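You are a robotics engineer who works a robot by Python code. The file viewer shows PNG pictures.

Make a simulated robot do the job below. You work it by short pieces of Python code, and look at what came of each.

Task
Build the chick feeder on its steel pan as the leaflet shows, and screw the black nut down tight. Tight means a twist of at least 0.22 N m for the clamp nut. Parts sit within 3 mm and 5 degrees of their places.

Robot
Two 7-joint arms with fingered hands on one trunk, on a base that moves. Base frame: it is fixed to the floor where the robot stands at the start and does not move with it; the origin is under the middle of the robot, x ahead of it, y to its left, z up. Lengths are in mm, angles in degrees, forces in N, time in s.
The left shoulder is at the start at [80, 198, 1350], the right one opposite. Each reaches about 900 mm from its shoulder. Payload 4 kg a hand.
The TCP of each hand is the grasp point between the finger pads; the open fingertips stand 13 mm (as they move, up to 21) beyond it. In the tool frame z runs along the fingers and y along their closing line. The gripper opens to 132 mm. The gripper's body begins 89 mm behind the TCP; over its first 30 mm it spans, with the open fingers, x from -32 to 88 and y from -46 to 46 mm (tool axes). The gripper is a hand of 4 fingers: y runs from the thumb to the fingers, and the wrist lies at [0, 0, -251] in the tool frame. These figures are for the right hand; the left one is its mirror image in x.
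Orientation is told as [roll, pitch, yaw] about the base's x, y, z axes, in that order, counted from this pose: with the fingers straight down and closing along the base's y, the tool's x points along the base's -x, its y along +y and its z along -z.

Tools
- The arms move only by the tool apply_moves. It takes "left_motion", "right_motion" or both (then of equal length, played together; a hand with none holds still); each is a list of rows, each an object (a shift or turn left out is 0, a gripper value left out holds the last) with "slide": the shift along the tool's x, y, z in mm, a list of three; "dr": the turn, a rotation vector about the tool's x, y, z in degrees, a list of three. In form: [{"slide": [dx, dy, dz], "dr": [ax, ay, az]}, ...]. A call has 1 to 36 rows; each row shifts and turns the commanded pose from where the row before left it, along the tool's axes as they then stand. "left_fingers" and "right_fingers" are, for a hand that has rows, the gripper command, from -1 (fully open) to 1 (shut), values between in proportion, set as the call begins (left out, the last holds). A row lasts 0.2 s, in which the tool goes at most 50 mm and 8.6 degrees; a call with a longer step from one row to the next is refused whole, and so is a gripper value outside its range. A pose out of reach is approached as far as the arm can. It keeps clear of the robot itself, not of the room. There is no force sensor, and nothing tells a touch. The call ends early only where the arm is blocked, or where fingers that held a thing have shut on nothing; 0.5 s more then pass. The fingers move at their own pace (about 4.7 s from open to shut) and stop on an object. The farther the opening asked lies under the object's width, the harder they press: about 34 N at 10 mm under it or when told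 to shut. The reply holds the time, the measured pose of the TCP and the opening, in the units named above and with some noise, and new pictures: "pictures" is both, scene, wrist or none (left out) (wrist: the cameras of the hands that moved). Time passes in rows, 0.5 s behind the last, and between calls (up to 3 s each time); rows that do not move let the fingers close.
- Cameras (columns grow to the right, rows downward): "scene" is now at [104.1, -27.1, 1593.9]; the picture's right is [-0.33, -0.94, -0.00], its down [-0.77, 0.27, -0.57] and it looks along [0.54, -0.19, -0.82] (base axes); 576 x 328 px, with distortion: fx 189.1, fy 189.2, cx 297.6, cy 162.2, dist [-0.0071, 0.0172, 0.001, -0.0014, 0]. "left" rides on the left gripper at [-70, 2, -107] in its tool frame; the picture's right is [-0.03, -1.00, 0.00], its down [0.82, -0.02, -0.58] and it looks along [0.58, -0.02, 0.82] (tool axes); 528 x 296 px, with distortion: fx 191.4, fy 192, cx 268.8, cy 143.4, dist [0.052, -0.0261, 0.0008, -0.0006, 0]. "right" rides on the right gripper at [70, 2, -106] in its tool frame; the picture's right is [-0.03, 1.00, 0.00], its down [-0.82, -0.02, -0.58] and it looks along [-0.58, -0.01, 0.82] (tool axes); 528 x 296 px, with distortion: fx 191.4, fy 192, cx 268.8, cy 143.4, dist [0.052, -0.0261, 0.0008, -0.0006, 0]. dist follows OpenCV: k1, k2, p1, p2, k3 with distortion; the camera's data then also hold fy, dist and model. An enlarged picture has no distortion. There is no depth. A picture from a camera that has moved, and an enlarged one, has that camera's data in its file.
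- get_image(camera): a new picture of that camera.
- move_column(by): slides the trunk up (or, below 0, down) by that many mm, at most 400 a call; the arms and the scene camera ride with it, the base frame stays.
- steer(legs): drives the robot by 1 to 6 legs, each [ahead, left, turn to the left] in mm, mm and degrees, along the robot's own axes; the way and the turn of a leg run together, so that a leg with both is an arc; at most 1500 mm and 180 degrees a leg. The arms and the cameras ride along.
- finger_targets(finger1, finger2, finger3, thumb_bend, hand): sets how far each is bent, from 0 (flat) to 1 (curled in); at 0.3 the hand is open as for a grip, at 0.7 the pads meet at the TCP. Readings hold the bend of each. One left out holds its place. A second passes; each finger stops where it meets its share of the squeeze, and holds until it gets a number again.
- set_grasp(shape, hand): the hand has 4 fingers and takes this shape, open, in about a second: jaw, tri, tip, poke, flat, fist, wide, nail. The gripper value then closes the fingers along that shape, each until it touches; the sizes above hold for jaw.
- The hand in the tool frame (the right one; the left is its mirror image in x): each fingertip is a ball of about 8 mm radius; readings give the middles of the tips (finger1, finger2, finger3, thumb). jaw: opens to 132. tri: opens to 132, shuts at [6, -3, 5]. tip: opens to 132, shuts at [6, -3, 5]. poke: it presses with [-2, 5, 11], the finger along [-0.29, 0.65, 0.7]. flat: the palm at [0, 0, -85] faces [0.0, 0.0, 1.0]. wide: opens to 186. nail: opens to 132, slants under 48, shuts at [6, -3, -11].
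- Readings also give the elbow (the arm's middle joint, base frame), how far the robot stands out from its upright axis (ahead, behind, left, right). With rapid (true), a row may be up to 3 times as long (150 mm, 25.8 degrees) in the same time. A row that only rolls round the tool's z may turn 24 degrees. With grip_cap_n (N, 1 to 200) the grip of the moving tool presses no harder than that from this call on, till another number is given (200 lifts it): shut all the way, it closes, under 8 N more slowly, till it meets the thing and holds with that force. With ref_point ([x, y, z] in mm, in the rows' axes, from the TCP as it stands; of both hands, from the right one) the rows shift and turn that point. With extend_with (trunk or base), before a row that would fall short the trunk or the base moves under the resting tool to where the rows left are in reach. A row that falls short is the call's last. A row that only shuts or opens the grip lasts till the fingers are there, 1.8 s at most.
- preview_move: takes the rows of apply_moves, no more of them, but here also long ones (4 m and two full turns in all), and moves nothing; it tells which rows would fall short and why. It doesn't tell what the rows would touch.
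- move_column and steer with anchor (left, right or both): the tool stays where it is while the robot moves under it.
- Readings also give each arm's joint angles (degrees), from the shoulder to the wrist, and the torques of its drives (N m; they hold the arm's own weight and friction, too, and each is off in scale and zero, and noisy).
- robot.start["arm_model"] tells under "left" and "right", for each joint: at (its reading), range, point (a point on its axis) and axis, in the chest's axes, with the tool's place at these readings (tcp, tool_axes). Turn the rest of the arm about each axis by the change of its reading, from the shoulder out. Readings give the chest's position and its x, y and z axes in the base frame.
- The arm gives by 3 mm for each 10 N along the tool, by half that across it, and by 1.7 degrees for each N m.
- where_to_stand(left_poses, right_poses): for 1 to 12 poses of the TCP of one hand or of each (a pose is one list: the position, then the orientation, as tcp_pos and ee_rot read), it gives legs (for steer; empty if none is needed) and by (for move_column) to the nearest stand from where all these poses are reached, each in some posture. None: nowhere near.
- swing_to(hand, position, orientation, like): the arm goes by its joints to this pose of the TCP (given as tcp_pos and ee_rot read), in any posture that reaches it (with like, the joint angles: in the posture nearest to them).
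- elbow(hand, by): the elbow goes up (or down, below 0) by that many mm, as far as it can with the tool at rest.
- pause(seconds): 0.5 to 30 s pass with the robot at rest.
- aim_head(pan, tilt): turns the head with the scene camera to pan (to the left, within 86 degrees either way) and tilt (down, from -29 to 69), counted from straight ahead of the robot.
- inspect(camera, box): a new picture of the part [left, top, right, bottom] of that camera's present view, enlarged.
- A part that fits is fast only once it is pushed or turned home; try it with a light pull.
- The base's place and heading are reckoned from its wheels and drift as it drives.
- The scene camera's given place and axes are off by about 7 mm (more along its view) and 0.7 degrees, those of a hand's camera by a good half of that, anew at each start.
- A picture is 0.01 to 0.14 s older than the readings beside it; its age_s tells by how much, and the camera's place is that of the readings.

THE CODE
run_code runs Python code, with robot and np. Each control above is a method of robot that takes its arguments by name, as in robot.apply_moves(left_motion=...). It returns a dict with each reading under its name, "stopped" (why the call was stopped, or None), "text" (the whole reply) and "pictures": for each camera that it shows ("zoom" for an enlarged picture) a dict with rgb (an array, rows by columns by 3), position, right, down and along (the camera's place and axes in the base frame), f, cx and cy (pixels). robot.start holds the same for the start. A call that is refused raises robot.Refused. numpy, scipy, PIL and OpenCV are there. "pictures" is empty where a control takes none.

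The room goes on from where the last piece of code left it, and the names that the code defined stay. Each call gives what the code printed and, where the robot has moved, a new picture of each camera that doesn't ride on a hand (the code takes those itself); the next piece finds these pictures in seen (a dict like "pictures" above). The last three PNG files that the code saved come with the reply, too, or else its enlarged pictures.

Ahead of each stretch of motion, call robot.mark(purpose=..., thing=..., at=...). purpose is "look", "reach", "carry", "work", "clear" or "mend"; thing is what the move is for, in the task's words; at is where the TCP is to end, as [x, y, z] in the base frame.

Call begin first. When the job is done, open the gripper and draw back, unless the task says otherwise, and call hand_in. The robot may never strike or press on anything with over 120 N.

Request:
begin()

```text
The code runs in /workdir/runs/start0.
time: 0.0
left_tcp_pos: [375.2, 94.8, 986.7]
left_ee_rot: [0.1, 0.1, 0.0]
left_finger_gap: 131.8
left_shape: jaw
left_bend: [0.3, 0.3, 0.3, 0.3]
left_fingertips: [[-17.7, 74.4, 5.2], [17.8, 73.8, 4.9], [18.2, -73.6, 5.1], [-17.7, -73.6, 4.8]]
left_joint angles: [-18.9, -45.4, 89.2, 72.5, 111.7, 157.5, -139.4]
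left_joint torques: [0.46, 4.86, 11.99, 6.26, -0.04, -0.02, -0.01]
left_elbow: [102.2, 188.8, 1135.4]
right_tcp_pos: [297.7, -530.4, 985.5]
right_ee_rot: [0.0, 0.0, -0.1]
right_finger_gap: 131.9
right_shape: jaw
right_bend: [0.3, 0.3, 0.3, 0.3]
right_fingertips: [[18.3, 74.0, 4.9], [-17.9, 74.4, 5.1], [-18.5, -74.2, 5.3], [18.2, -74.1, 5.0]]
right_joint angles: [56.8, -20.5, 80.8, 54.9, 114.6, 154.2, -32.2]
right_joint torques: [0.35, 13.09, 12.86, 8.16, -0.01, -0.05, 0.17]
right_elbow: [139.4, -286.6, 1140.4]
trunk travel left (down, up): [-760.0, 80.0]
robot x, y, heading: [1.7, 1.7, -0.1]
stands out: [471.0, 275.0, 305.0, 613.0]
chest position: [1.6, -1.4, 1350.5]
chest axes: [[1.0, 0.0, -0.0011], [0.0, 1.0, 0.0009], [0.0011, -0.0009, 1.0]]
head pan, tilt: [-19.5, 54.9]
at 0 s; pictures: scene
```

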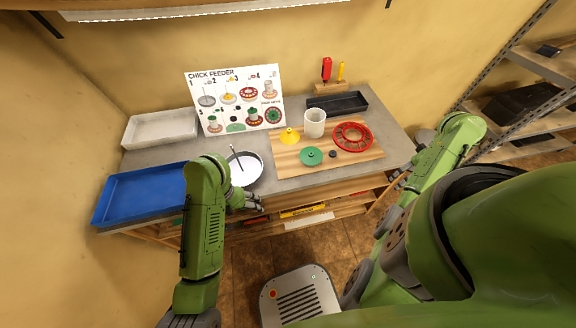

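```python
from PIL import Image
import json
print(robot.start.keys())
print(robot.start['arm_model'])
def zoom(cam, box, name):
    r = robot.inspect(camera=cam, box=box)
    p = r['pictures']['zoom']
    Image.fromarray(p['rgb']).save(name)
    print(name, p['rgb'].shape, {k:v for k,v in p.items() if k!='rgb'})
    return p
z1 = zoom('scene',[180,55,290,140],'leaf.png')
z2 = zoom('scene',[265,95,390,185],'parts.png')
z3 = zoom('scene',[205,130,285,200],'pan.png')
```

```text
dict_keys(['stopped', 'text', 'time', 'left_tcp_pos', 'left_ee_rot', 'left_finger_gap', 'left_shape', 'left_bend', 'left_fingertips', 'left_joint angles', 'left_joint torques', 'left_elbow', 'right_tcp_pos', 'right_ee_rot', 'right_finger_gap', 'right_shape', 'right_bend', 'right_fingertips', 'right_joint angles', 'right_joint torques', 'right_elbow', 'trunk travel left (down, up)', 'robot x, y, heading', 'stands out', 'chest position', 'chest axes', 'head pan, tilt', 'pictures', 'arm_model'])
{'left': {'at': [-18.92, -45.36, 89.17, 72.45, 111.7, 157.49, -139.38], 'range': [[-107.0, 107.0], [-66.0, 124.0], [-26.0, 95.0], [2.0, 147.0], [-164.0, 164.0], [-164.0, 164.0], [-172.0, 172.0]], 'point': [[78.4, 198.9, 100.1], [78.5, 198.8, 0.0], [-34.4, 237.4, -118.1], [100.3, 191.2, -214.2], [198.2, 157.6, -203.1], [374.1, 97.4, -111.1], [374.2, 97.3, -181.1]], 'axis': [[-0.0011, 0.0009, 1.0], [-0.3242, -0.946, 0.0005], [-0.3242, -0.946, 0.0005], [-0.3242, -0.946, 0.0005], [-0.8478, 0.2904, -0.4437], [-0.6578, 0.5642, 0.499], [-0.001, 0.0009, 1.0]], 'slides': [False, False, False, False, False, False, False], 'tcp': [374.4, 97.2, -362.4], 'tool_axes': [[-1.0, -0.0001, -0.001], [-0.0001, 1.0, -0.0009], [0.001, -0.0009, -1.0]]}, 'right': {'at': [56.83, -20.49, 80.79, 54.86, 114.63, 154.18, -32.21], 'range': [[-107.0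, 107.0], [-66.0, 124.0], [-26.0, 95.0], [2.0, 147.0], [-164.0, 164.0], [-164.0, 164.0], [-172.0, 172.0]], 'point': [[78.4, -196.2, 100.5], [78.5, -196.3, 0.4], [46.5, -147.2, -157.0], [136.2, -284.3, -208.7], [192.9, -371.1, -199.7], [295.5, -528.2, -111.2], [295.6, -528.3, -181.2]], 'axis': [[0.0011, -0.0009, -1.0], [-0.8371, -0.5471, -0.0004], [-0.8371, -0.5471, -0.0004], [-0.8371, -0.5471, -0.0004], [0.4947, -0.7573, 0.4263], [0.7333, -0.4621, -0.4987], [0.0013, -0.0011, -1.0]], 'slides': [False, False, False, False, False, False, False], 'tcp': [295.9, -528.5, -362.6], 'tool_axes': [[-1.0, 0.0001, -0.0013], [0.0001, 1.0, -0.0011], [0.0013, -0.0011, -1.0]]}}
leaf.png (326, 576, 3) {'position': array([ 104.1,  -27.1, 1593.9]), 'right': array([-3.344e-01, -9.424e-01, -5.000e-04]), 'down': array([-0.772 ,  0.2743, -0.5734]), 'along': array([ 0.5405, -0.1914, -0.8193]), 'f': 724.5, 'cx': 527.0, 'cy': 411.3, 'age_s': 0.037}
parts.png (326, 576, 3) {'position': array([ 104.1,  -27.1, 1593.9]), 'right': array([-3.344e-01, -9.424e-01, -5.000e-04]), 'down': array([-0.772 ,  0.2743, -0.5734]), 'along': array([ 0.5405, -0.1914, -0.8193]), 'f': 684.2, 'cx': 179.2, 'cy': 243.7, 'age_s': 0.037}
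pan.png (326, 576, 3) {'position': array([ 104.1,  -27.1, 1593.9]), 'right': array([-3.344e-01, -9.424e-01, -5.000e-04]), 'down': array([-0.772 ,  0.2743, -0.5734]), 'along': array([ 0.5405, -0.1914, -0.8193]), 'f': 881.9, 'cx': 533.0, 'cy': 150.1, 'age_s': 0.037}
at 0 s; pictures: leaf.png, parts.png, pan.png
```

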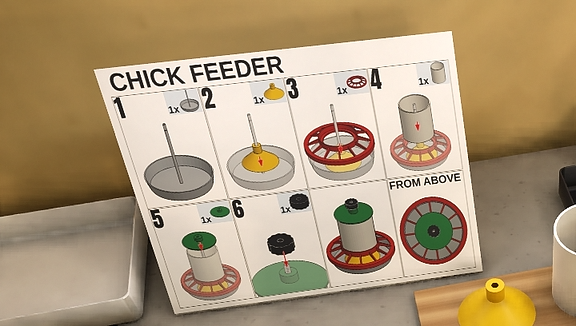

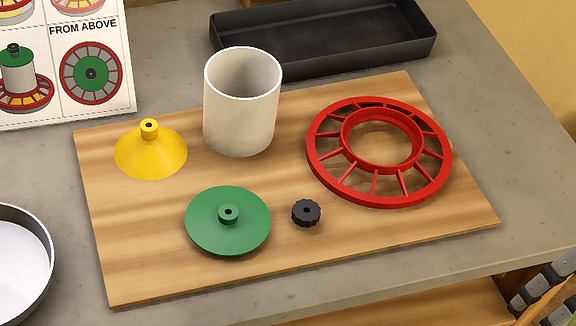

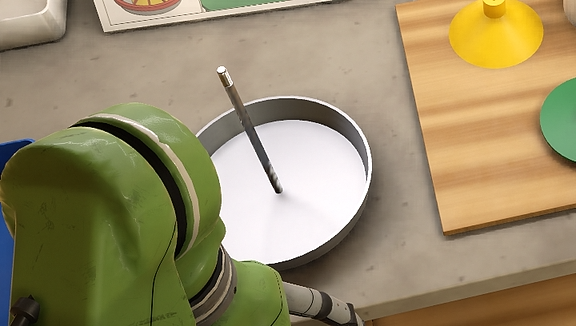

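```python
def zoom(cam, box, name, up=2):
    r = robot.inspect(camera=cam, box=box)
    p = r['pictures']['zoom']
    im = Image.fromarray(p['rgb'])
    if up!=1: im = im.resize((im.width*up, im.height*up), Image.LANCZOS)
    im.save(name)
    print(name, p['rgb'].shape, {k:(np.round(v,4).tolist() if hasattr(v,'shape') else v) for k,v in p.items() if k!='rgb'})
    return p
a = zoom('scene',[187,73,242,110],'l1.png')
b = zoom('scene',[230,68,285,105],'l2.png')
c = zoom('scene',[195,100,287,138],'l3.png')
```

```text
l1.png (326, 576, 3) {'position': [104.1, -27.1, 1593.9], 'right': [-0.3344, -0.9424, -0.0005], 'down': [-0.772, 0.2743, -0.5734], 'along': [0.5405, -0.1914, -0.8193], 'f': 1665.7, 'cx': 1018.7, 'cy': 786.0, 'age_s': 0.037}
l2.png (326, 576, 3) {'position': [104.1, -27.1, 1593.9], 'right': [-0.3344, -0.9424, -0.0005], 'down': [-0.772, 0.2743, -0.5734], 'along': [0.5405, -0.1914, -0.8193], 'f': 1662.0, 'cx': 639.9, 'cy': 829.0, 'age_s': 0.037}
l3.png (326, 576, 3) {'position': [104.1, -27.1, 1593.9], 'right': [-0.3344, -0.9424, -0.0005], 'down': [-0.772, 0.2743, -0.5734], 'along': [0.5405, -0.1914, -0.8193], 'f': 1186.1, 'cx': 642.4, 'cy': 434.1, 'age_s': 0.037}
at 0 s; pictures: l1.png, l2.png, l3.png
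```

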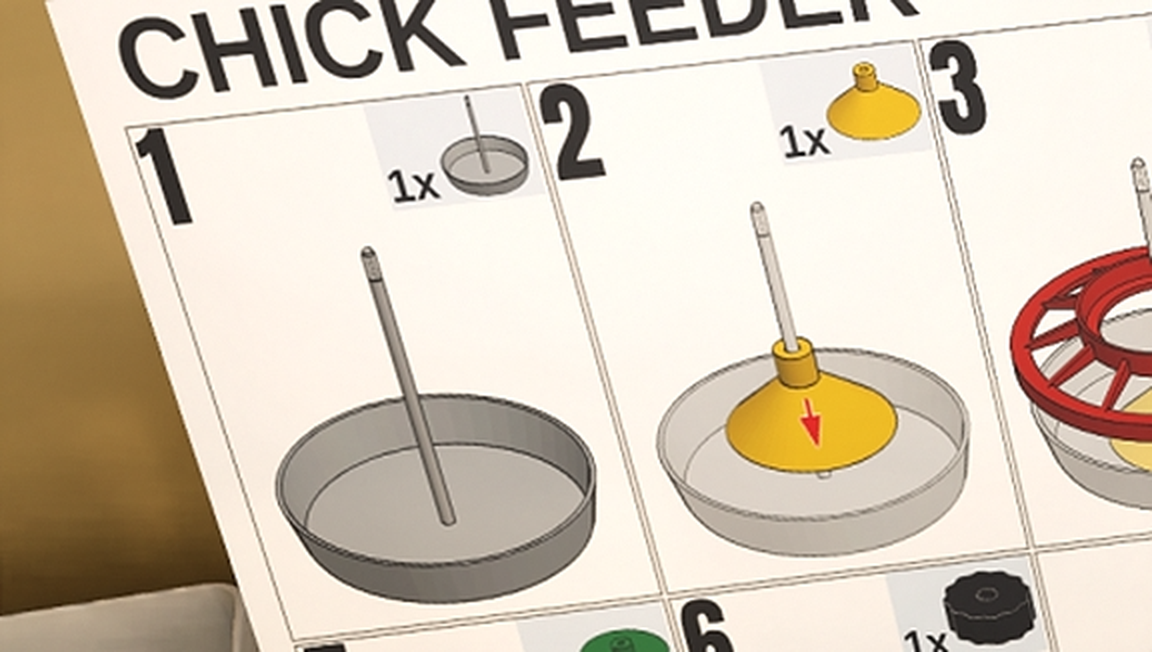

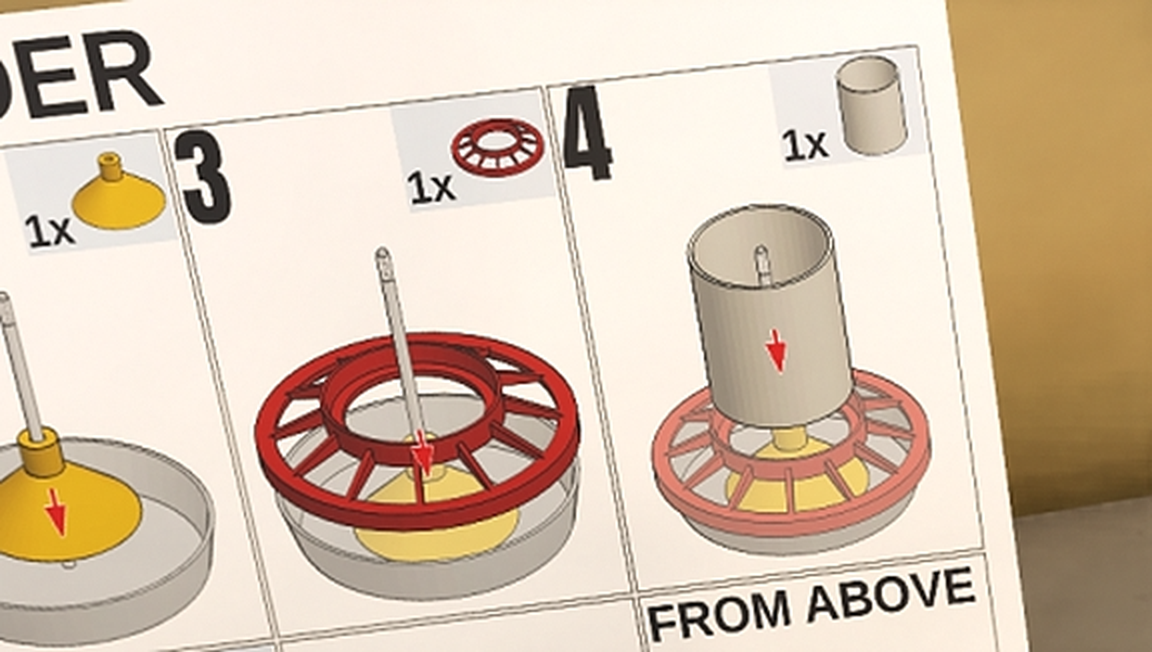

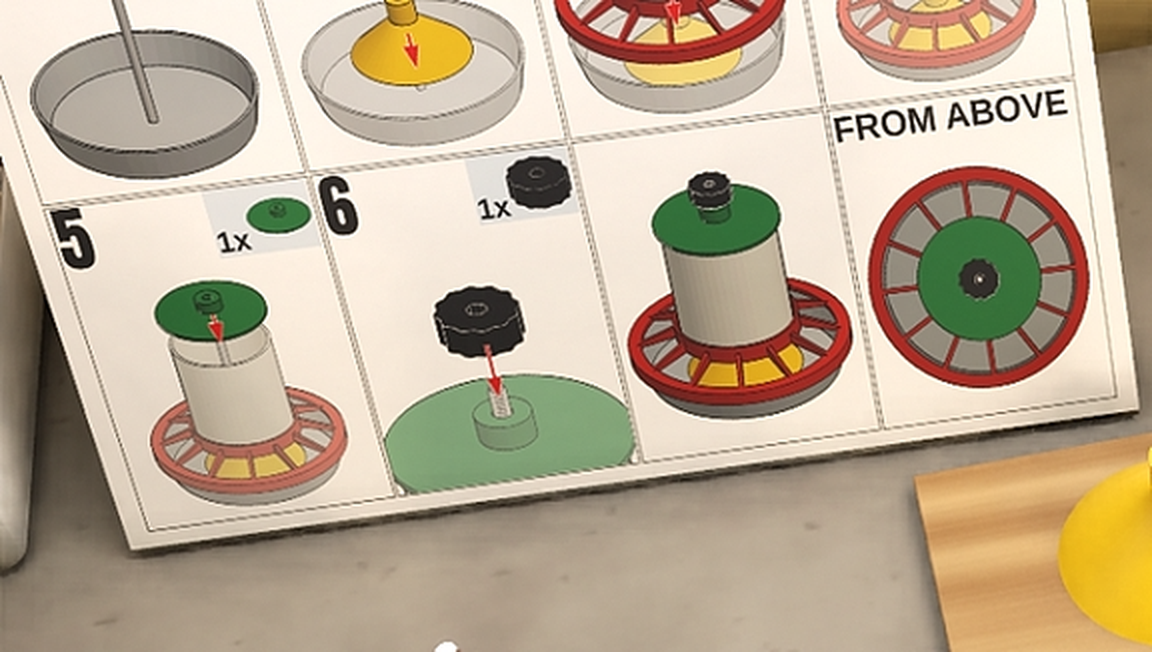

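```python
def grab(cam, name, up=2):
    r = robot.get_image(camera=cam)
    p = r['pictures'][cam]
    im = Image.fromarray(p['rgb'])
    if up!=1: im = im.resize((im.width*up, im.height*up), Image.LANCZOS)
    im.save(name)
    print(name, p['rgb'].shape, {k:(np.round(v,4).tolist() if hasattr(v,'shape') else v) for k,v in p.items() if k!='rgb'})
    return p
L0 = grab('left','L0.png')
R0 = grab('right','R0.png')
S0 = grab('scene','S0.png')
```

```text
L0.png (296, 528, 3) {'position': [447.1, 96.7, 1091.9], 'right': [0.0265, -0.9997, -0.0004], 'down': [-0.8148, -0.0219, 0.5793], 'along': [-0.5791, -0.015, -0.8151], 'f': 191.4, 'cx': 268.8, 'cy': 143.4, 'fy': 192.0, 'dist': [0.052, -0.0261, 0.0008, -0.0006, 0.0], 'model': 'radial', 'age_s': 0.018}
R0.png (296, 528, 3) {'position': [228.1, -528.4, 1092.5], 'right': [0.0256, 0.9997, 0.0005], 'down': [0.8157, -0.0212, 0.578], 'along': [0.5778, -0.0143, -0.816], 'f': 191.4, 'cx': 268.8, 'cy': 143.4, 'fy': 192.0, 'dist': [0.052, -0.0261, 0.0008, -0.0006, 0.0], 'model': 'radial', 'age_s': 0.017}
S0.png (328, 576, 3) {'position': [104.1, -27.1, 1593.9], 'right': [-0.3344, -0.9424, -0.0005], 'down': [-0.772, 0.2743, -0.5734], 'along': [0.5405, -0.1914, -0.8193], 'f': 189.1, 'cx': 297.6, 'cy': 162.2, 'fy': 189.2, 'dist': [-0.0071, 0.0172, 0.001, -0.0014, 0.0], 'model': 'radial', 'age_s': 0.037}
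at 0 s; pictures: L0.png, R0.png, S0.png
```

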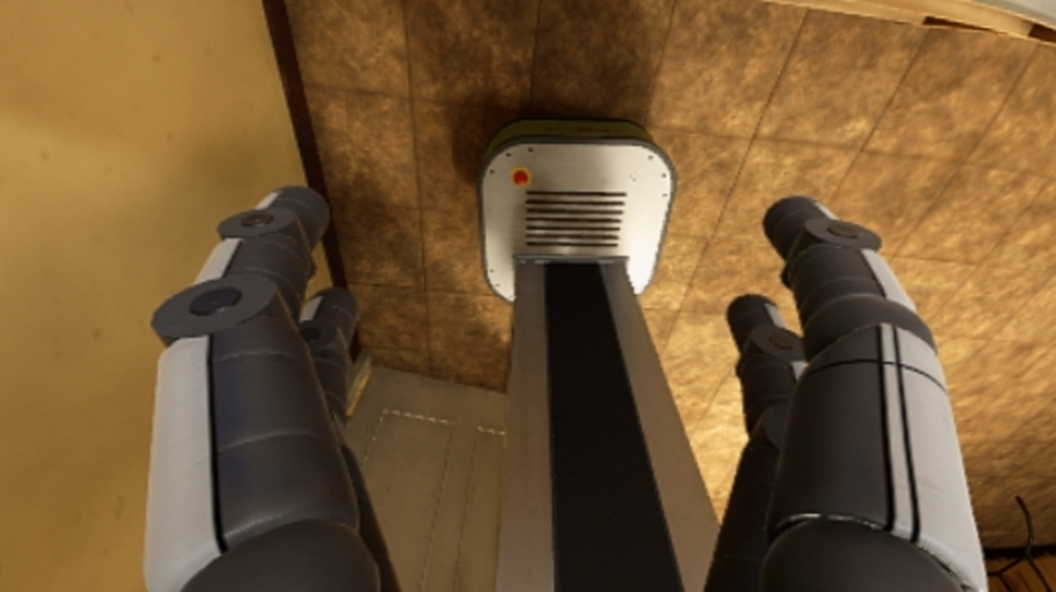

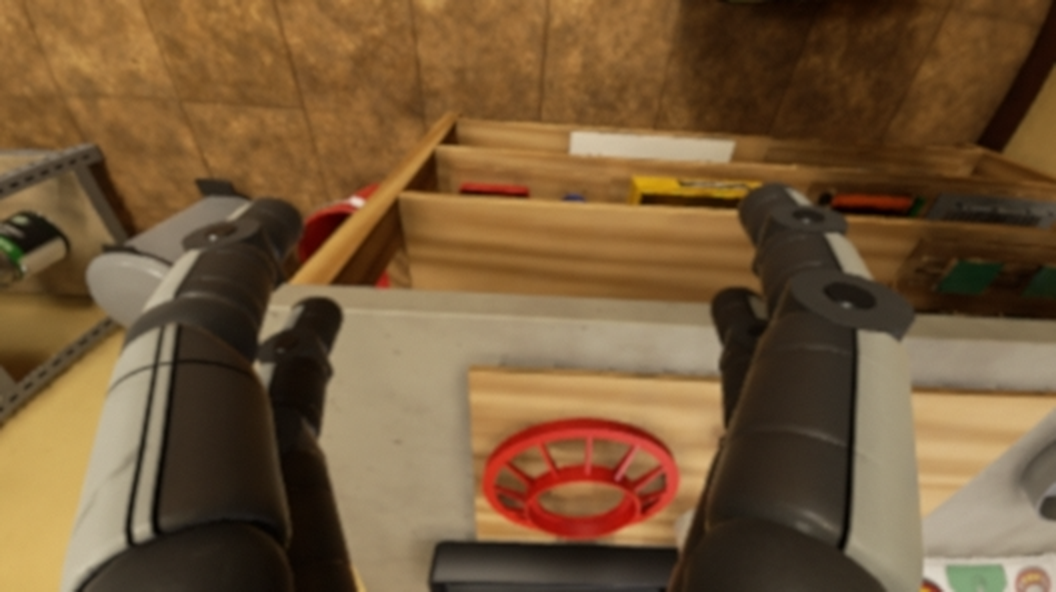

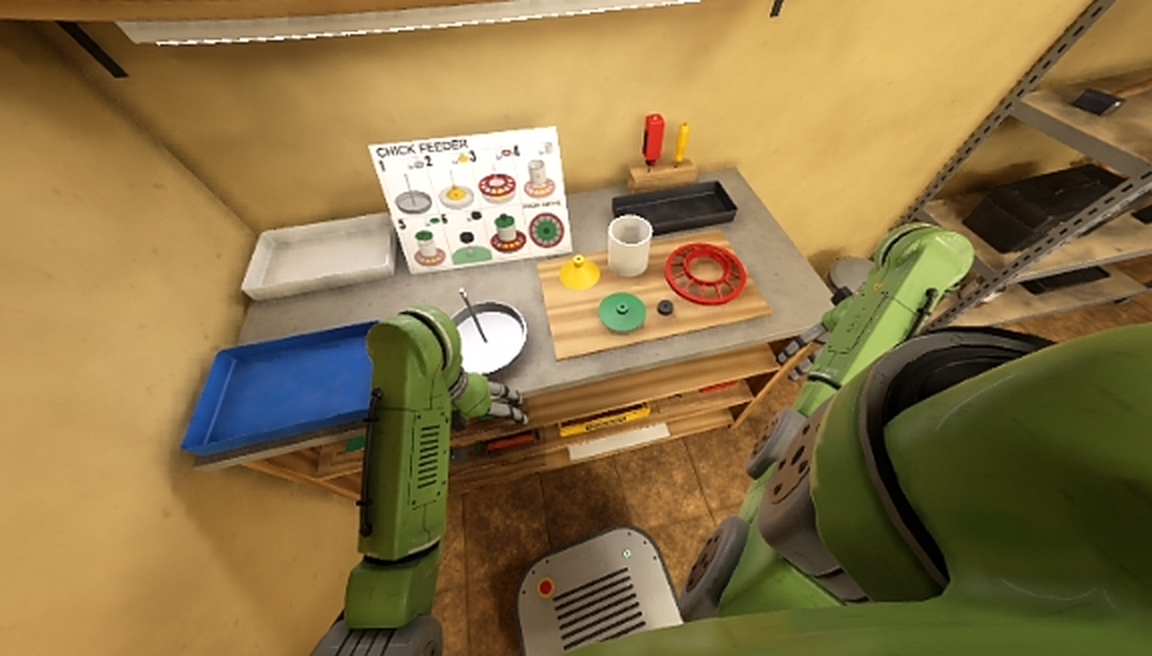

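```python
zr = zoom('right',[225,175,365,285],'zr.png')
zg = zoom('scene',[325,115,390,160],'zg.png')
zc = zoom('scene',[272,102,332,148],'zc.png')
```

```text
zr.png (296, 528, 3) {'position': [228.1, -528.4, 1092.5], 'right': [0.0256, 0.9997, 0.0005], 'down': [0.8157, -0.0212, 0.578], 'along': [0.5778, -0.0143, -0.816], 'f': 529.6, 'cx': 192.8, 'cy': -86.1, 'age_s': 0.017}
zg.png (326, 576, 3) {'position': [104.1, -27.1, 1593.9], 'right': [-0.3344, -0.9424, -0.0005], 'down': [-0.772, 0.2743, -0.5734], 'along': [0.5405, -0.1914, -0.8193], 'f': 1367.1, 'cx': -146.4, 'cy': 342.1, 'age_s': 0.037}
zc.png (326, 576, 3) {'position': [104.1, -27.1, 1593.9], 'right': [-0.3344, -0.9424, -0.0005], 'down': [-0.772, 0.2743, -0.5734], 'along': [0.5405, -0.1914, -0.8193], 'f': 1338.4, 'cx': 256.4, 'cy': 426.5, 'age_s': 0.037}
at 0 s; pictures: zr.png, zg.png, zc.png
```

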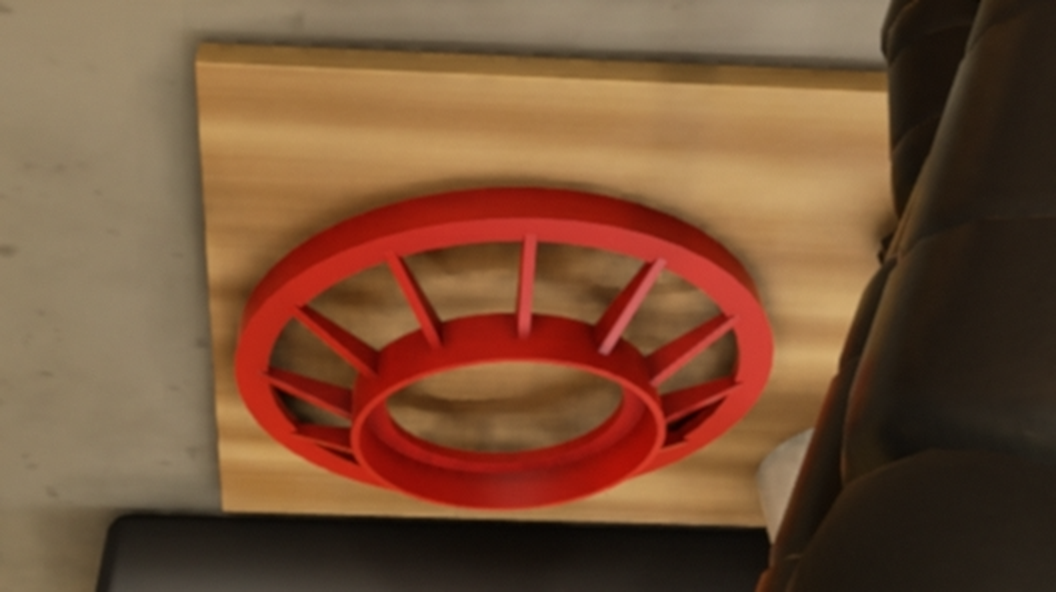

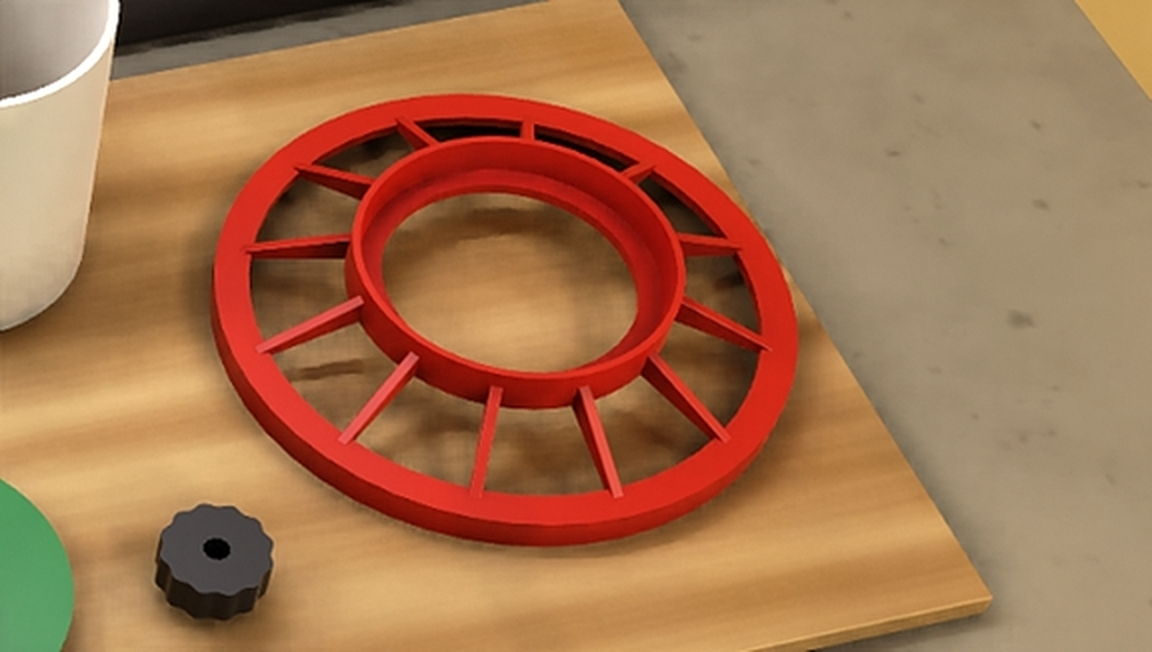

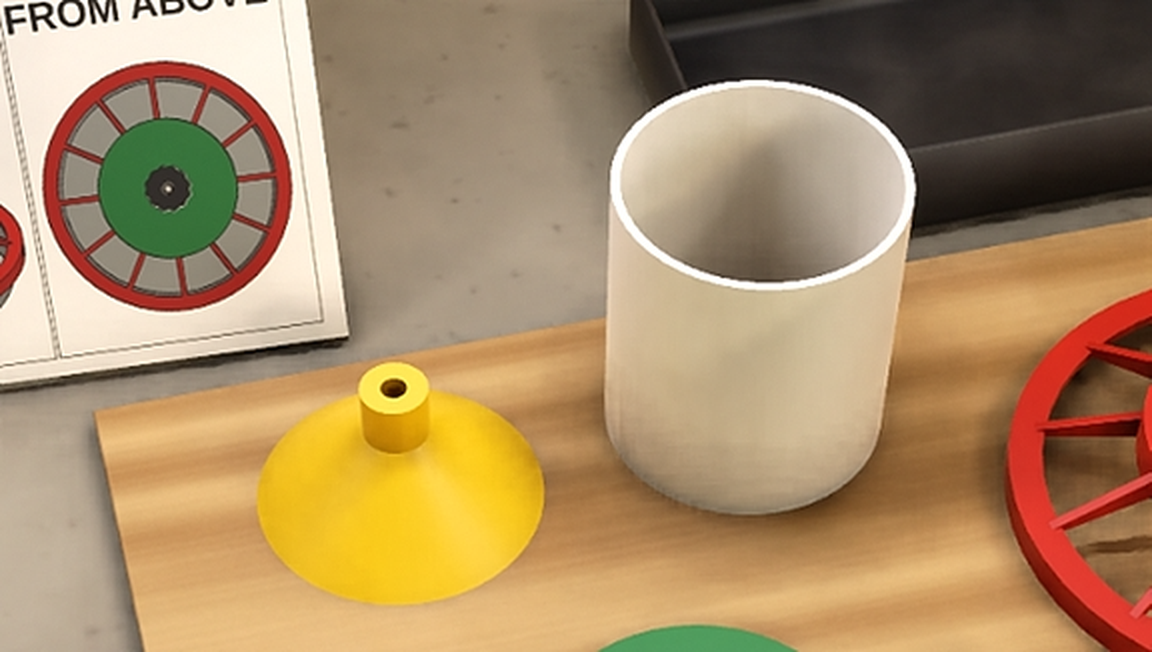

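```python
zl = zoom('scene',[293,141,343,171],'zl.png')
zp = zoom('scene',[215,140,275,192],'zp.png')
zb = zoom('scene',[260,105,400,190],'zb.png')
```

```text
zl.png (326, 576, 3) {'position': [104.1, -27.1, 1593.9], 'right': [-0.3344, -0.9424, -0.0005], 'down': [-0.772, 0.2743, -0.5734], 'along': [0.5405, -0.1914, -0.8193], 'f': 2056.2, 'cx': 65.7, 'cy': 230.4, 'age_s': 0.037}
zp.png (326, 576, 3) {'position': [104.1, -27.1, 1593.9], 'right': [-0.3344, -0.9424, -0.0005], 'down': [-0.772, 0.2743, -0.5734], 'along': [0.5405, -0.1914, -0.8193], 'f': 1186.4, 'cx': 617.6, 'cy': 139.5, 'age_s': 0.037}
zb.png (326, 576, 3) {'position': [104.1, -27.1, 1593.9], 'right': [-0.3344, -0.9424, -0.0005], 'down': [-0.772, 0.2743, -0.5734], 'along': [0.5405, -0.1914, -0.8193], 'f': 725.2, 'cx': 163.0, 'cy': 219.9, 'age_s': 0.037}
at 0 s; pictures: zl.png, zp.png, zb.png
```

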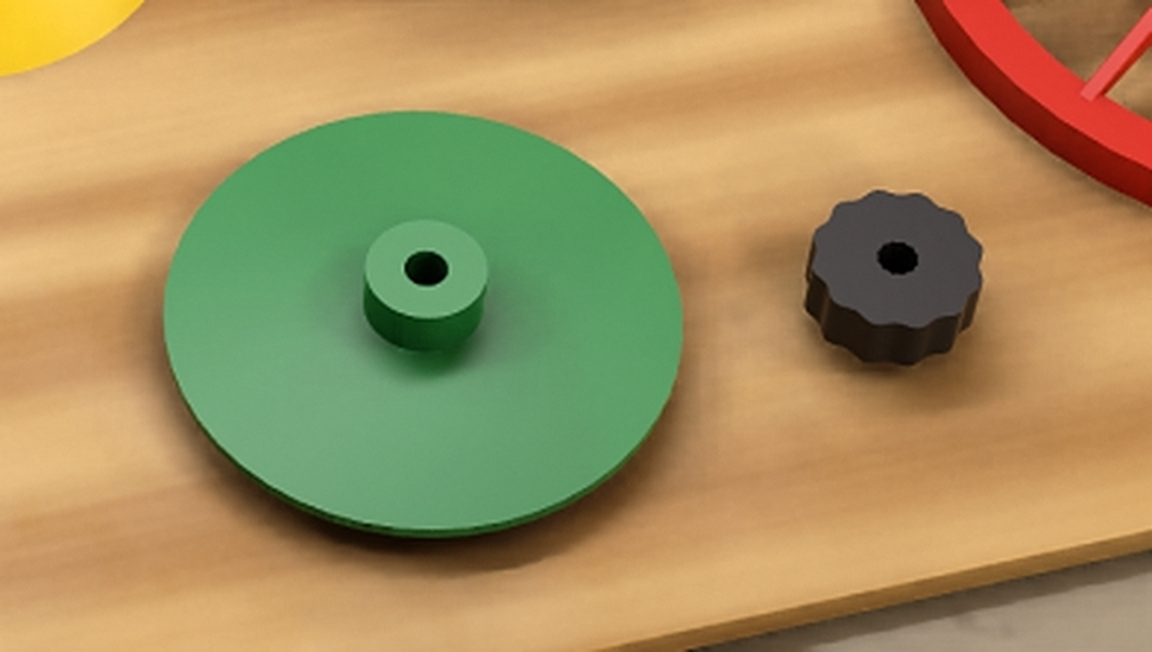

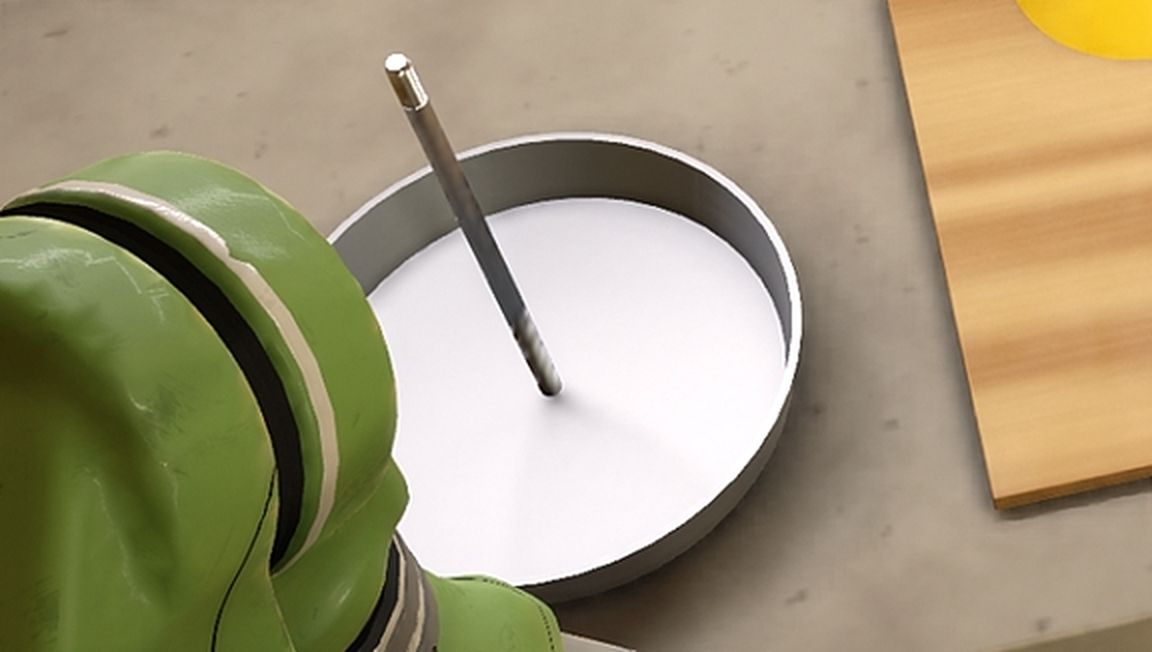

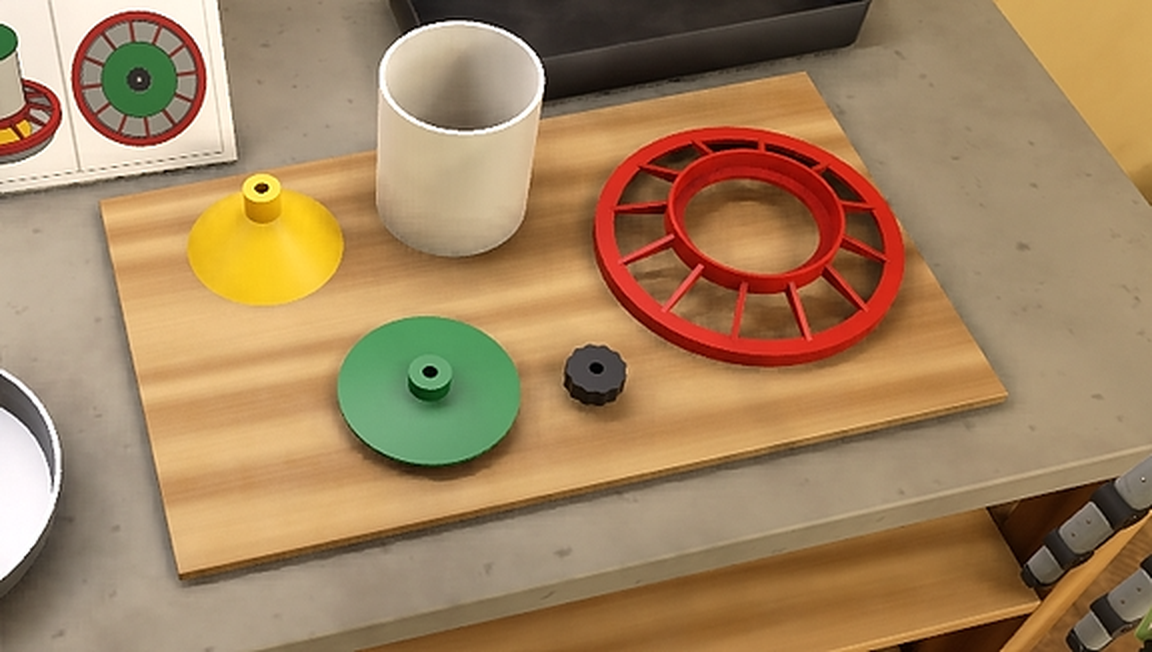

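```python
import cv2
from scipy.optimize import least_squares
from scipy.spatial.transform import Rotation as Rot
np.set_printoptions(precision=2, suppress=True, linewidth=160)
def ray(p,u,v,up=2):
    u=(u+0.5)/up-0.5; v=(v+0.5)/up-0.5
    if 'dist' in p and p.get('dist') is not None:
        K=np.array([[p['f'],0,p['cx']],[0,p.get('fy',p['f']),p['cy']],[0,0,1.]])
        x,y=cv2.undistortPoints(np.array([[[u,v]]],float),K,np.array(p['dist'],float))[0,0]
    else:
        x=(u-p['cx'])/p['f']; y=(v-p['cy'])/p['f']
    d=np.array(p['right'])*x+np.array(p['down'])*y+np.array(p['along'])
    return np.array(p['position'],float), d/np.linalg.norm(d)
def proj(p,X,up=2):
    X=np.atleast_2d(X)-np.array(p['position'])
    x=X@np.array(p['right']); y=X@np.array(p['down']); z=X@np.array(p['along'])
    x=x/z;y=y/z
    if p.get('dist') is not None:
        k1,k2,p1,p2,k3=p['dist']; r2=x*x+y*y; s=1+k1*r2+k2*r2*r2
        x,y=x*s+2*p1*x*y+p2*(r2+2*x*x), y*s+p1*(r2+2*y*y)+2*p2*x*y
    u=x*p['f']+p['cx']; v=y*p.get('fy',p['f'])+p['cy']
    return np.stack([(u+0.5)*up-0.5,(v+0.5)*up-0.5],-1)
def atz(p,u,v,z,up=2):
    o,d=ray(p,u,v,up); return o+d*(z-o[2])/d[2]
def tri(*rs):
    A=np.zeros((3,3));b=np.zeros(3)
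    for o,d in rs:
        M=np.eye(3)-np.outer(d,d);A+=M;b+=M@o
    X=np.linalg.solve(A,b)
    return X,[round(float(np.linalg.norm(np.cross(X-o,d))),2) for o,d in rs]
print('near right', tri(ray(zg,990,598),ray(zr,196,60)))
print('far right', tri(ray(zb,806,72),ray(zr,222,511)))
# spoke ends
for a,b in [((476,495),(664,260)),((617,496),(531,235)),((728,441),(390,254)),((770,349),(298,307)),((342,443),(735,317))]:
    print(tri(ray(zg,*a),ray(zr,*b)))
```

```text
near right (array([ 462.72, -592.22,  882.36]), [4.55, 4.55])
far right (array([ 756.71, -620.66,  884.89]), [6.97, 6.97])
(array([ 547.24, -448.31,  895.52]), [4.93, 4.93])
(array([ 532.47, -492.15,  894.9 ]), [4.45, 4.45])
(array([ 540.17, -537.59,  895.92]), [4.64, 4.64])
(array([ 569.35, -570.29,  897.24]), [5.69, 5.69])
(array([ 583.42, -418.68,  893.98]), [4.3, 4.3])
at 0 s; pictures: none, as the robot has not moved
```

```python
def circ_at(p,pts,z,up=2):
    P=np.array([atz(p,u,v,z,up)[:2] for u,v in pts])
    A=np.c_[2*P,np.ones(len(P))]; s=np.linalg.lstsq(A,(P**2).sum(1),rcond=None)[0]
    r=np.sqrt(s[2]+s[0]**2+s[1]**2)
    return np.array([s[0],s[1],z,r, np.std(np.linalg.norm(P-s[:2],axis=1))])
def z_on_axis(p,u,v,xy,up=2):
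    o,d=ray(p,u,v,up); t=((np.array(xy)-o[:2])@d[:2])/(d[:2]@d[:2]); X=o+t*d; return X
ZB=883
cb=circ_at(zc,[(258,500),(400,604),(544,490),(300,574),(500,567),(300,417),(500,415)],ZB);print('cone base',cb)
ct=z_on_axis(zc,393.5,388,cb[:2]);print('cone top',ct, circ_at(zc,[(358,388),(429,388),(394,362),(394,414)],ct[2]))
print('cone neck bottom', z_on_axis(zc,396,427,cb[:2]))
print('hole', circ_at(zc,[(380,388),(407,388),(393.5,378.5),(393.5,398)],ct[2]))
tb=circ_at(zc,[(606,425),(745,514),(880,437),(650,487),(840,485)],ZB);print('tube base',tb)
for z in [990,1000,1010,1020]:
    print(circ_at(zc,[(610,183),(916,190),(757,79),(765,291),(660,260),(870,262),(660,104),(860,108)],z))
for z in [883,890,895]:
    print('lid',circ_at(zl,[(164,315),(683,320),(415,111),(430,529),(240,465),(610,468)],z))
for z in [905,915,925]:
    print('lid knob',circ_at(zl,[(364,268),(488,268),(426,219),(426,318)],z),circ_at(zl,[(404,268),(448,268),(426,250.5),(426,286)],z))
for z in [900,905]:
    print('nut',circ_at(zl,[(808,262),(983,265),(880,190),(915,328),(875,325),(920,193)],z),circ_at(zl,[(877,258),(918,258),(897,242),(897,275)],z))
print('nut base',atz(zl,905,365,ZB),atz(zl,915,328,900),atz(zl,915,328,905))
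print('grille base',circ_at(zg,[(215,330),(550,546),(350,497),(700,511)],ZB))
for z in [893,896,900]:
    print('grille rim',circ_at(zg,[(214,280),(797,320),(470,95),(550,524),(330,467),(720,474)],z))
for z in [910,920,930]:
    print('grille hub',circ_at(zg,[(351,240),(686,270),(490,135),(545,379),(420,345),(640,350)],z))
for z in [875,878]:
    print('rod base',atz(zp,550,388,z))
rb=atz(zp,550,388,877)
print('rod top',z_on_axis(zp,397,62,rb[:2]), z_on_axis(zp,415,100,rb[:2]))
for z in [900,910,920]:
    print('pan rim',circ_at(zp,[(580,132),(802,320),(330,236),(525,586),(720,500),(740,187)],z))
```

```text
cone base [ 736.   -207.85  883.     51.71    0.7 ]
cone top [ 736.08 -207.54  934.57] [ 736.17 -207.57  934.57   12.26    0.11]
cone neck bottom [ 736.04 -207.7   915.59]
hole [ 735.98 -207.5   934.57    4.63    0.01]
tube base [ 731.98 -338.4   883.     50.84    0.6 ]
[ 732.88 -338.12  990.     51.53    0.56]
[ 722.47 -332.97 1000.     50.68    0.55]
[ 712.06 -327.82 1010.     49.83    0.54]
[ 701.65 -322.67 1020.     48.97    0.53]
lid [ 589.16 -265.49  883.     56.35    0.34]
lid [ 584.38 -263.14  890.     55.8     0.34]
lid [ 580.97 -261.46  895.     55.4     0.34]
lid knob [ 584.75 -263.3   905.     13.16    0.06] [ 584.72 -263.29  905.      4.7     0.04]
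lid knob [ 577.77 -259.87  915.     12.97    0.05] [ 577.74 -259.86  915.      4.63    0.04]
lid knob [ 570.8  -256.44  925.     12.78    0.05] [ 570.77 -256.43  925.      4.56    0.04]
nut [ 557.29 -360.33  900.     18.79    0.19] [ 556.96 -360.74  900.      4.43    0.05]
nut [ 554.02 -357.93  905.     18.66    0.19] [ 553.7  -358.34  905.      4.39    0.05]
nut base [ 541.34 -357.86  883.  ] [ 538.95 -356.15  900.  ] [ 535.82 -353.78  905.  ]
grille base [ 626.18 -505.02  883.     99.28    0.37]
grille rim [ 629.19 -505.06  893.    100.56    1.35]
grille rim [ 626.94 -503.02  896.    100.13    1.35]
grille rim [ 623.95 -500.29  900.     99.56    1.34]
grille hub [ 632.98 -508.78  910.     56.99    0.67]
grille hub [ 625.25 -501.73  920.     56.15    0.66]
grille hub [ 617.52 -494.69  930.     55.32    0.65]
rod base [615.9  52.4 875. ]
rod base [613.76  52.06 878.  ]
rod top [ 614.12   54.4  1057.94] [ 614.16   54.13 1040.16]
pan rim [617.34  52.27 900.    94.94   0.7 ]
pan rim [609.94  51.13 910.    93.57   0.69]
pan rim [602.54  49.98 920.    92.2    0.68]
at 0 s; pictures: none, as the robot has not moved
```

```python
print('table edge',atz(zb,330,625,875),atz(zb,1150,445,875),atz(S0,195,457,875))
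print('base front',atz(S0,590,535,250),atz(S0,590,535,200), atz(L0,580,125,200))
print('shelf bottom', atz(S0,620,450,100), atz(R0,640,130,100), tri(ray(S0,668,436),ray(R0,571,132)),tri(ray(S0,571,460),ray(R0,734,141)))
print('blue tray',atz(S0,182,450,910),atz(S0,217,350,910),atz(S0,378,320,910))
print('leaflet bottom',atz(S0,410,274,875),atz(S0,572,253,875))
print('wall left floor', atz(L0,300,150,0),atz(L0,275,0,0))
poses=[[736,-208,925,0,-22,30],[614,52,1125,0,-22,60],[614,52,922,0,-22,60],[626,-503,912,0,-30,0],[732,-338,975,0,0,0],[614,52,1165,0,0,30],[581,-261,905,0,0,0],[557,-360,897,0,0,0]]
print(robot.where_to_stand(right_poses=poses)['text'])
zh = zoom('scene',[380,105,500,205],'zh.png')
zh2 = zoom('scene',[205,170,275,220],'zh2.png')
```

```text
table edge [ 459.7  -154.99  875.  ] [ 408.78 -662.11  875.  ] [546.32 596.48 875.  ]
base front [242.64 -57.22 250.  ] [247.8  -58.34 200.  ] [249.47   0.21 200.  ]
shelf bottom [ 494.72 -266.16  100.  ] [ 467.61 -284.65  100.  ] (array([ 464.69, -455.67,  139.61]), [6.95, 6.95]) (array([498.22, -72.49, 149.5 ]), [10.12, 10.12])
blue tray [546.41 589.29 910.  ] [760.13 577.89 910.  ] [730.22 264.86 910.  ]
leaflet bottom [887.64 199.52 875.  ] [ 820.97 -213.87  875.  ]
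wall left floor [115.55 742.57   0.  ] [445.53 688.04   0.  ]
legs: [[150.0, -150.0, 0.0], [0.0, 0.0, 15.0]]
by: 0.0
zh.png (326, 576, 3) {'position': [104.1, -27.1, 1593.9], 'right': [-0.3344, -0.9424, -0.0005], 'down': [-0.772, 0.2743, -0.5734], 'along': [0.5405, -0.1914, -0.8193], 'f': 616.2, 'cx': -173.4, 'cy': 186.9, 'age_s': 0.037}
zh2.png (326, 576, 3) {'position': [104.1, -27.1, 1593.9], 'right': [-0.3344, -0.9424, -0.0005], 'down': [-0.772, 0.2743, -0.5734], 'along': [0.5405, -0.1914, -0.8193], 'f': 1236.4, 'cx': 664.1, 'cy': -50.9, 'age_s': 0.037}
at 0 s; pictures: scene, zh.png, zh2.png
```

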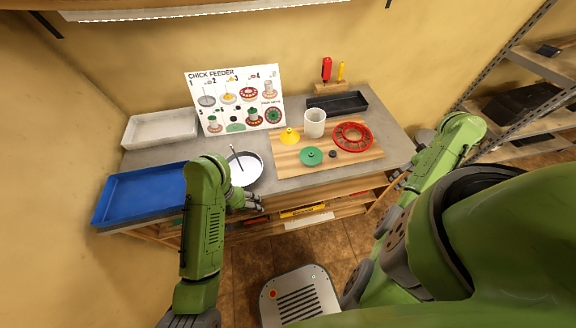

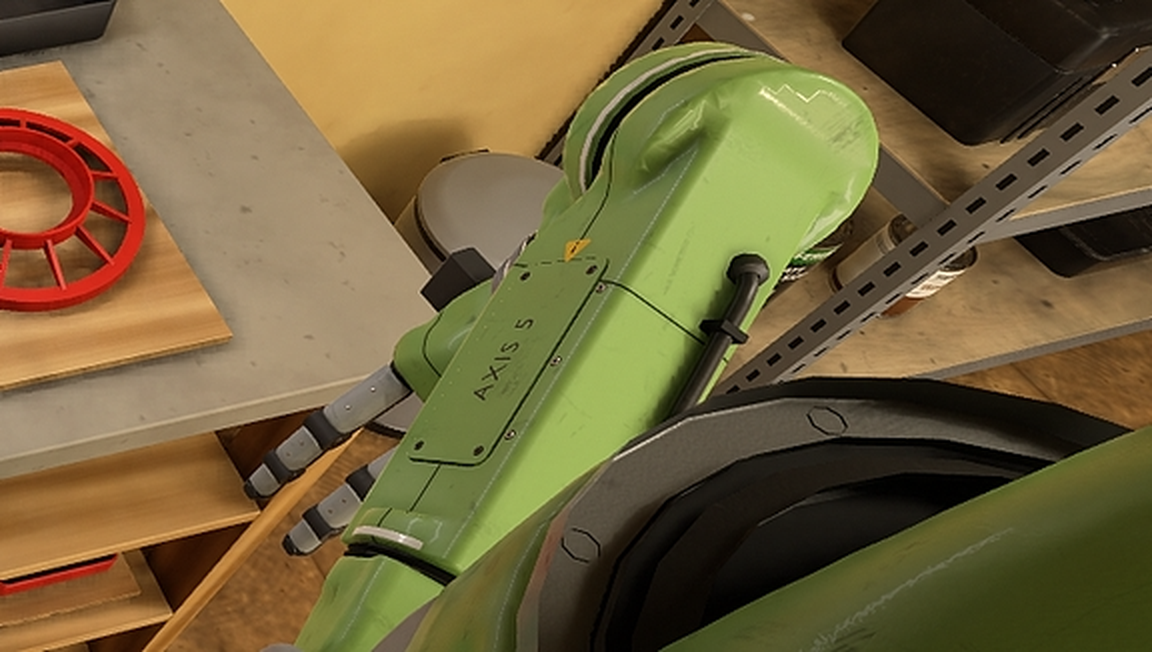

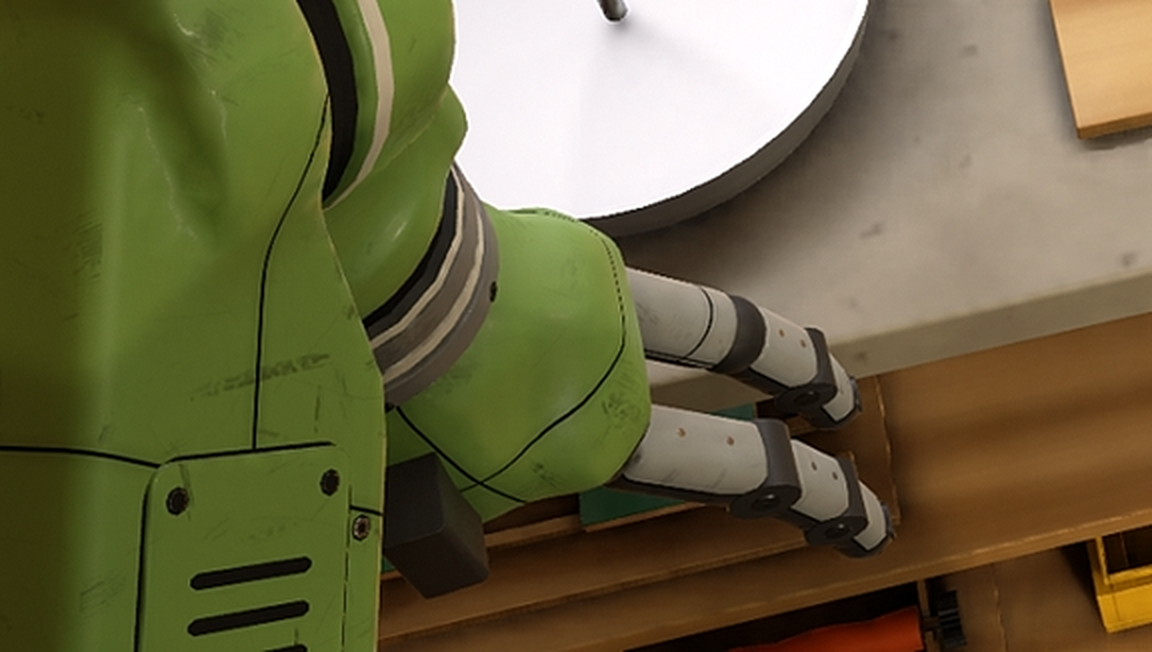

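```python
R00=np.diag([-1.,1,-1])
def RofE(e): return Rot.from_euler('xyz',e,degrees=True).as_matrix()@R00
def EofR(R): return Rot.from_matrix(R@R00).as_euler('xyz',degrees=True)
st=robot.start
def aty(p,u,v,y):
    o,d=ray(p,u,v); return o+d*(y-o[1])/d[1]
pl=np.array(st['left_tcp_pos']);Rl=RofE(st['left_ee_rot'])
pr=np.array(st['right_tcp_pos']);Rr=RofE(st['right_ee_rot'])
for uv in [(437,457),(486,530),(488,578),(428,597),(400,545)]:
    print([ (Rl.T@(aty(zh2,*uv,pl[1]-w)-pl)).round(0) for w in (10,15,20)])
for uv in [(420,295),(452,256),(473,247),(495,268)]:
    print([ (Rr.T@(aty(zh,*uv,pr[1]+w)-pr)).round(0) for w in (15,0,-15)])
print(proj(zh2,pl+np.array(st['left_fingertips'])@Rl.T))
print(proj(zh,pr+np.array(st['right_fingertips'])@Rr.T))
print(proj(R0,pr+np.array(st['right_fingertips'])@Rr.T))
print(proj(L0,pl+np.array(st['left_fingertips'])@Rl.T))
AM=st['arm_model']
def fk(side,q):
    m=AM[side]; R=np.eye(3); t=np.zeros(3); pts=[]
    for i in range(7):
        a=np.array(m['axis'][i]);a/=np.linalg.norm(a);p=np.array(m['point'][i])
        pts.append(R@p+t)
        Ri=Rot.from_rotvec(a*np.radians(q[i]-m['at'][i])).as_matrix()
        t=R@(p-Ri@p)+t; R=R@Ri
    return R@np.array(m['tcp'])+t, R@np.array(m['tool_axes']).T, np.array(pts)
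def ik(side,p,R,q0,chest):
    m=AM[side]; lo,hi=np.array(m['range']).T; q0=np.clip(q0,lo+1.01,hi-1.01)
    def f(q):
        P,RR,_=fk(side,q)
        return np.r_[P+chest-p, 300*Rot.from_matrix(RR@R.T).as_rotvec(), 0.01*(q-q0)]
    s=least_squares(f,q0,bounds=(lo+1,hi-1))
    return s.x, np.linalg.norm(s.fun[:6])
for chest in [np.array([130,0,1350.]),np.array([130,-60,1350.]),np.array([130,-60,1410.])]:
    print(chest); q=np.array(st['right_joint angles'])
    for P in poses:
        q,e=ik('right',np.array(P[:3]),RofE(P[3:]),q,chest); print(P,q.round(0),round(e,1))
    print(ik('left',np.array([614,240,1030]),RofE([0,40,90]),np.array(st['left_joint angles']),chest))
```

```text
[array([  12.,  -10., -103.]), array([  24.,  -15., -125.]), array([  36.,  -20., -148.])]
[array([ 15., -10., -66.]), array([ 27., -15., -91.]), array([  38.,  -20., -115.])]
[array([ 29., -10., -72.]), array([ 40., -15., -96.]), array([  51.,  -20., -120.])]
[array([  55.,  -10., -128.]), array([  64.,  -15., -150.]), array([  74.,  -20., -171.])]
[array([  50.,  -10., -144.]), array([  59.,  -15., -165.]), array([  69.,  -20., -186.])]
[array([ -41.,   15., -128.]), array([ -48.,    0., -113.]), array([-56., -15., -98.])]
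[array([ -41.,   15., -158.]), array([ -48.,    0., -144.]), array([ -56.,  -15., -130.])]
[array([ -36.,   15., -170.]), array([ -43.,    0., -156.]), array([ -50.,  -15., -143.])]
[array([ -22.,   15., -170.]), array([ -29.,    0., -157.]), array([ -35.,  -15., -143.])]
[[207.22 624.36]
 [222.25 759.02]
 [818.61 563.56]
 [787.94 437.65]]
[[281.61 552.93]
 [242.05 499.01]
 [455.68 424.82]
 [499.57 475.36]]
[[775.48 208.57]
 [742.7  301.58]
 [338.15 310.31]
 [299.5  219.28]]
[[298.66 218.15]
 [333.1  309.08]
 [735.63 317.53]
 [773.39 230.07]]
[ 130.    0. 1350.]
[736, -208, 925, 0, -22, 30] [  7.  -2.  53.  56. 159. 108.  20.] 0.0
[614, 52, 1125, 0, -22, 60] [-25. -12.  93.  49. 137. 143.   6.] 0.0
[614, 52, 922, 0, -22, 60] [-25. -21.  70.  56. 159. 105.  23.] 0.0
[626, -503, 912, 0, -30, 0] [ 46.  23. -12. 104. 163. 114.  11.] 3.7
[732, -338, 975, 0, 0, 0] [ 15.  44.  -5.  76. 112. 157.   7.] 0.0
[614, 52, 1165, 0, 0, 30] [-31.  21.  94.   3. 107. 163.  18.] 11.3
[581, -261, 905, 0, 0, 0] [ 10. -29.  80.  51. 134. 128.  34.] 0.0
[557, -360, 897, 0, 0, 0] [ 25. -27.  80.  48. 136. 125.  21.] 0.0
(array([ 26.59,  -7.92,  85.42,  26.66, 147.1 , 163.  , -84.78]), np.float64(0.0036062945553787832))
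[ 130.  -60. 1350.]
[736, -208, 925, 0, -22, 30] [ -0.  -3.  52.  58. 157. 107.  28.] 0.0
[614, 52, 1125, 0, -22, 60] [-32.  -3.  85.  46. 137. 139.  14.] 0.0
[614, 52, 922, 0, -22, 60] [-32. -12.  64.  53. 158. 103.  31.] 0.0
[626, -503, 912, 0, -30, 0] [ 40.   0.  19.  96. 163. 111.  18.] 0.0
[732, -338, 975, 0, 0, 0] [  9.  25.  33.  54. 120. 148.  21.] 0.0
[614, 52, 1165, 0, 0, 30] [-37.  30.  84.   4. 107. 163.  24.] 0.0
[581, -261, 905, 0, 0, 0] [  1. -27.  72.  60. 130. 134.  40.] 0.0
[557, -360, 897, 0, 0, 0] [ 17. -30.  74.  60. 132. 131.  26.] 0.0
(array([ 32.96,   2.24,  84.82,  12.04, 144.13, 163.  , -93.87]), np.float64(0.0050085401113939875))
[ 130.  -60. 1410.]
[736, -208, 925, 0, -22, 30] [ -0.  -2.  47.  53. 162.  95.  31.] 0.0
[614, 52, 1125, 0, -22, 60] [-32.  -8.  78.  52. 144. 129.  20.] 0.0
[614, 52, 922, 0, -22, 60] [-32. -10.  56.  51. 163.  93.  34.] 0.0
[626, -503, 912, 0, -30, 0] [ 38.  14. -12. 106. 163. 103.  22.] 18.0
[732, -338, 975, 0, 0, 0] [  9.  42. -11.  78. 126. 141.  27.] 0.0
[614, 52, 1165, 0, 0, 30] [-37.  21.  75.  22. 107. 163.  24.] 0.0
[581, -261, 905, 0, 0, 0] [  1. -22.  57.  64. 137. 124.  46.] 0.0
[557, -360, 897, 0, 0, 0] [ 17. -24.  59.  64. 138. 122.  31.] 0.0
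(array([ 32.97,   2.55,  64.4 ,  32.14, 144.13, 163.  , -93.88]), np.float64(0.003469837331964728))
at 0 s; pictures: none, as the robot has not moved
```

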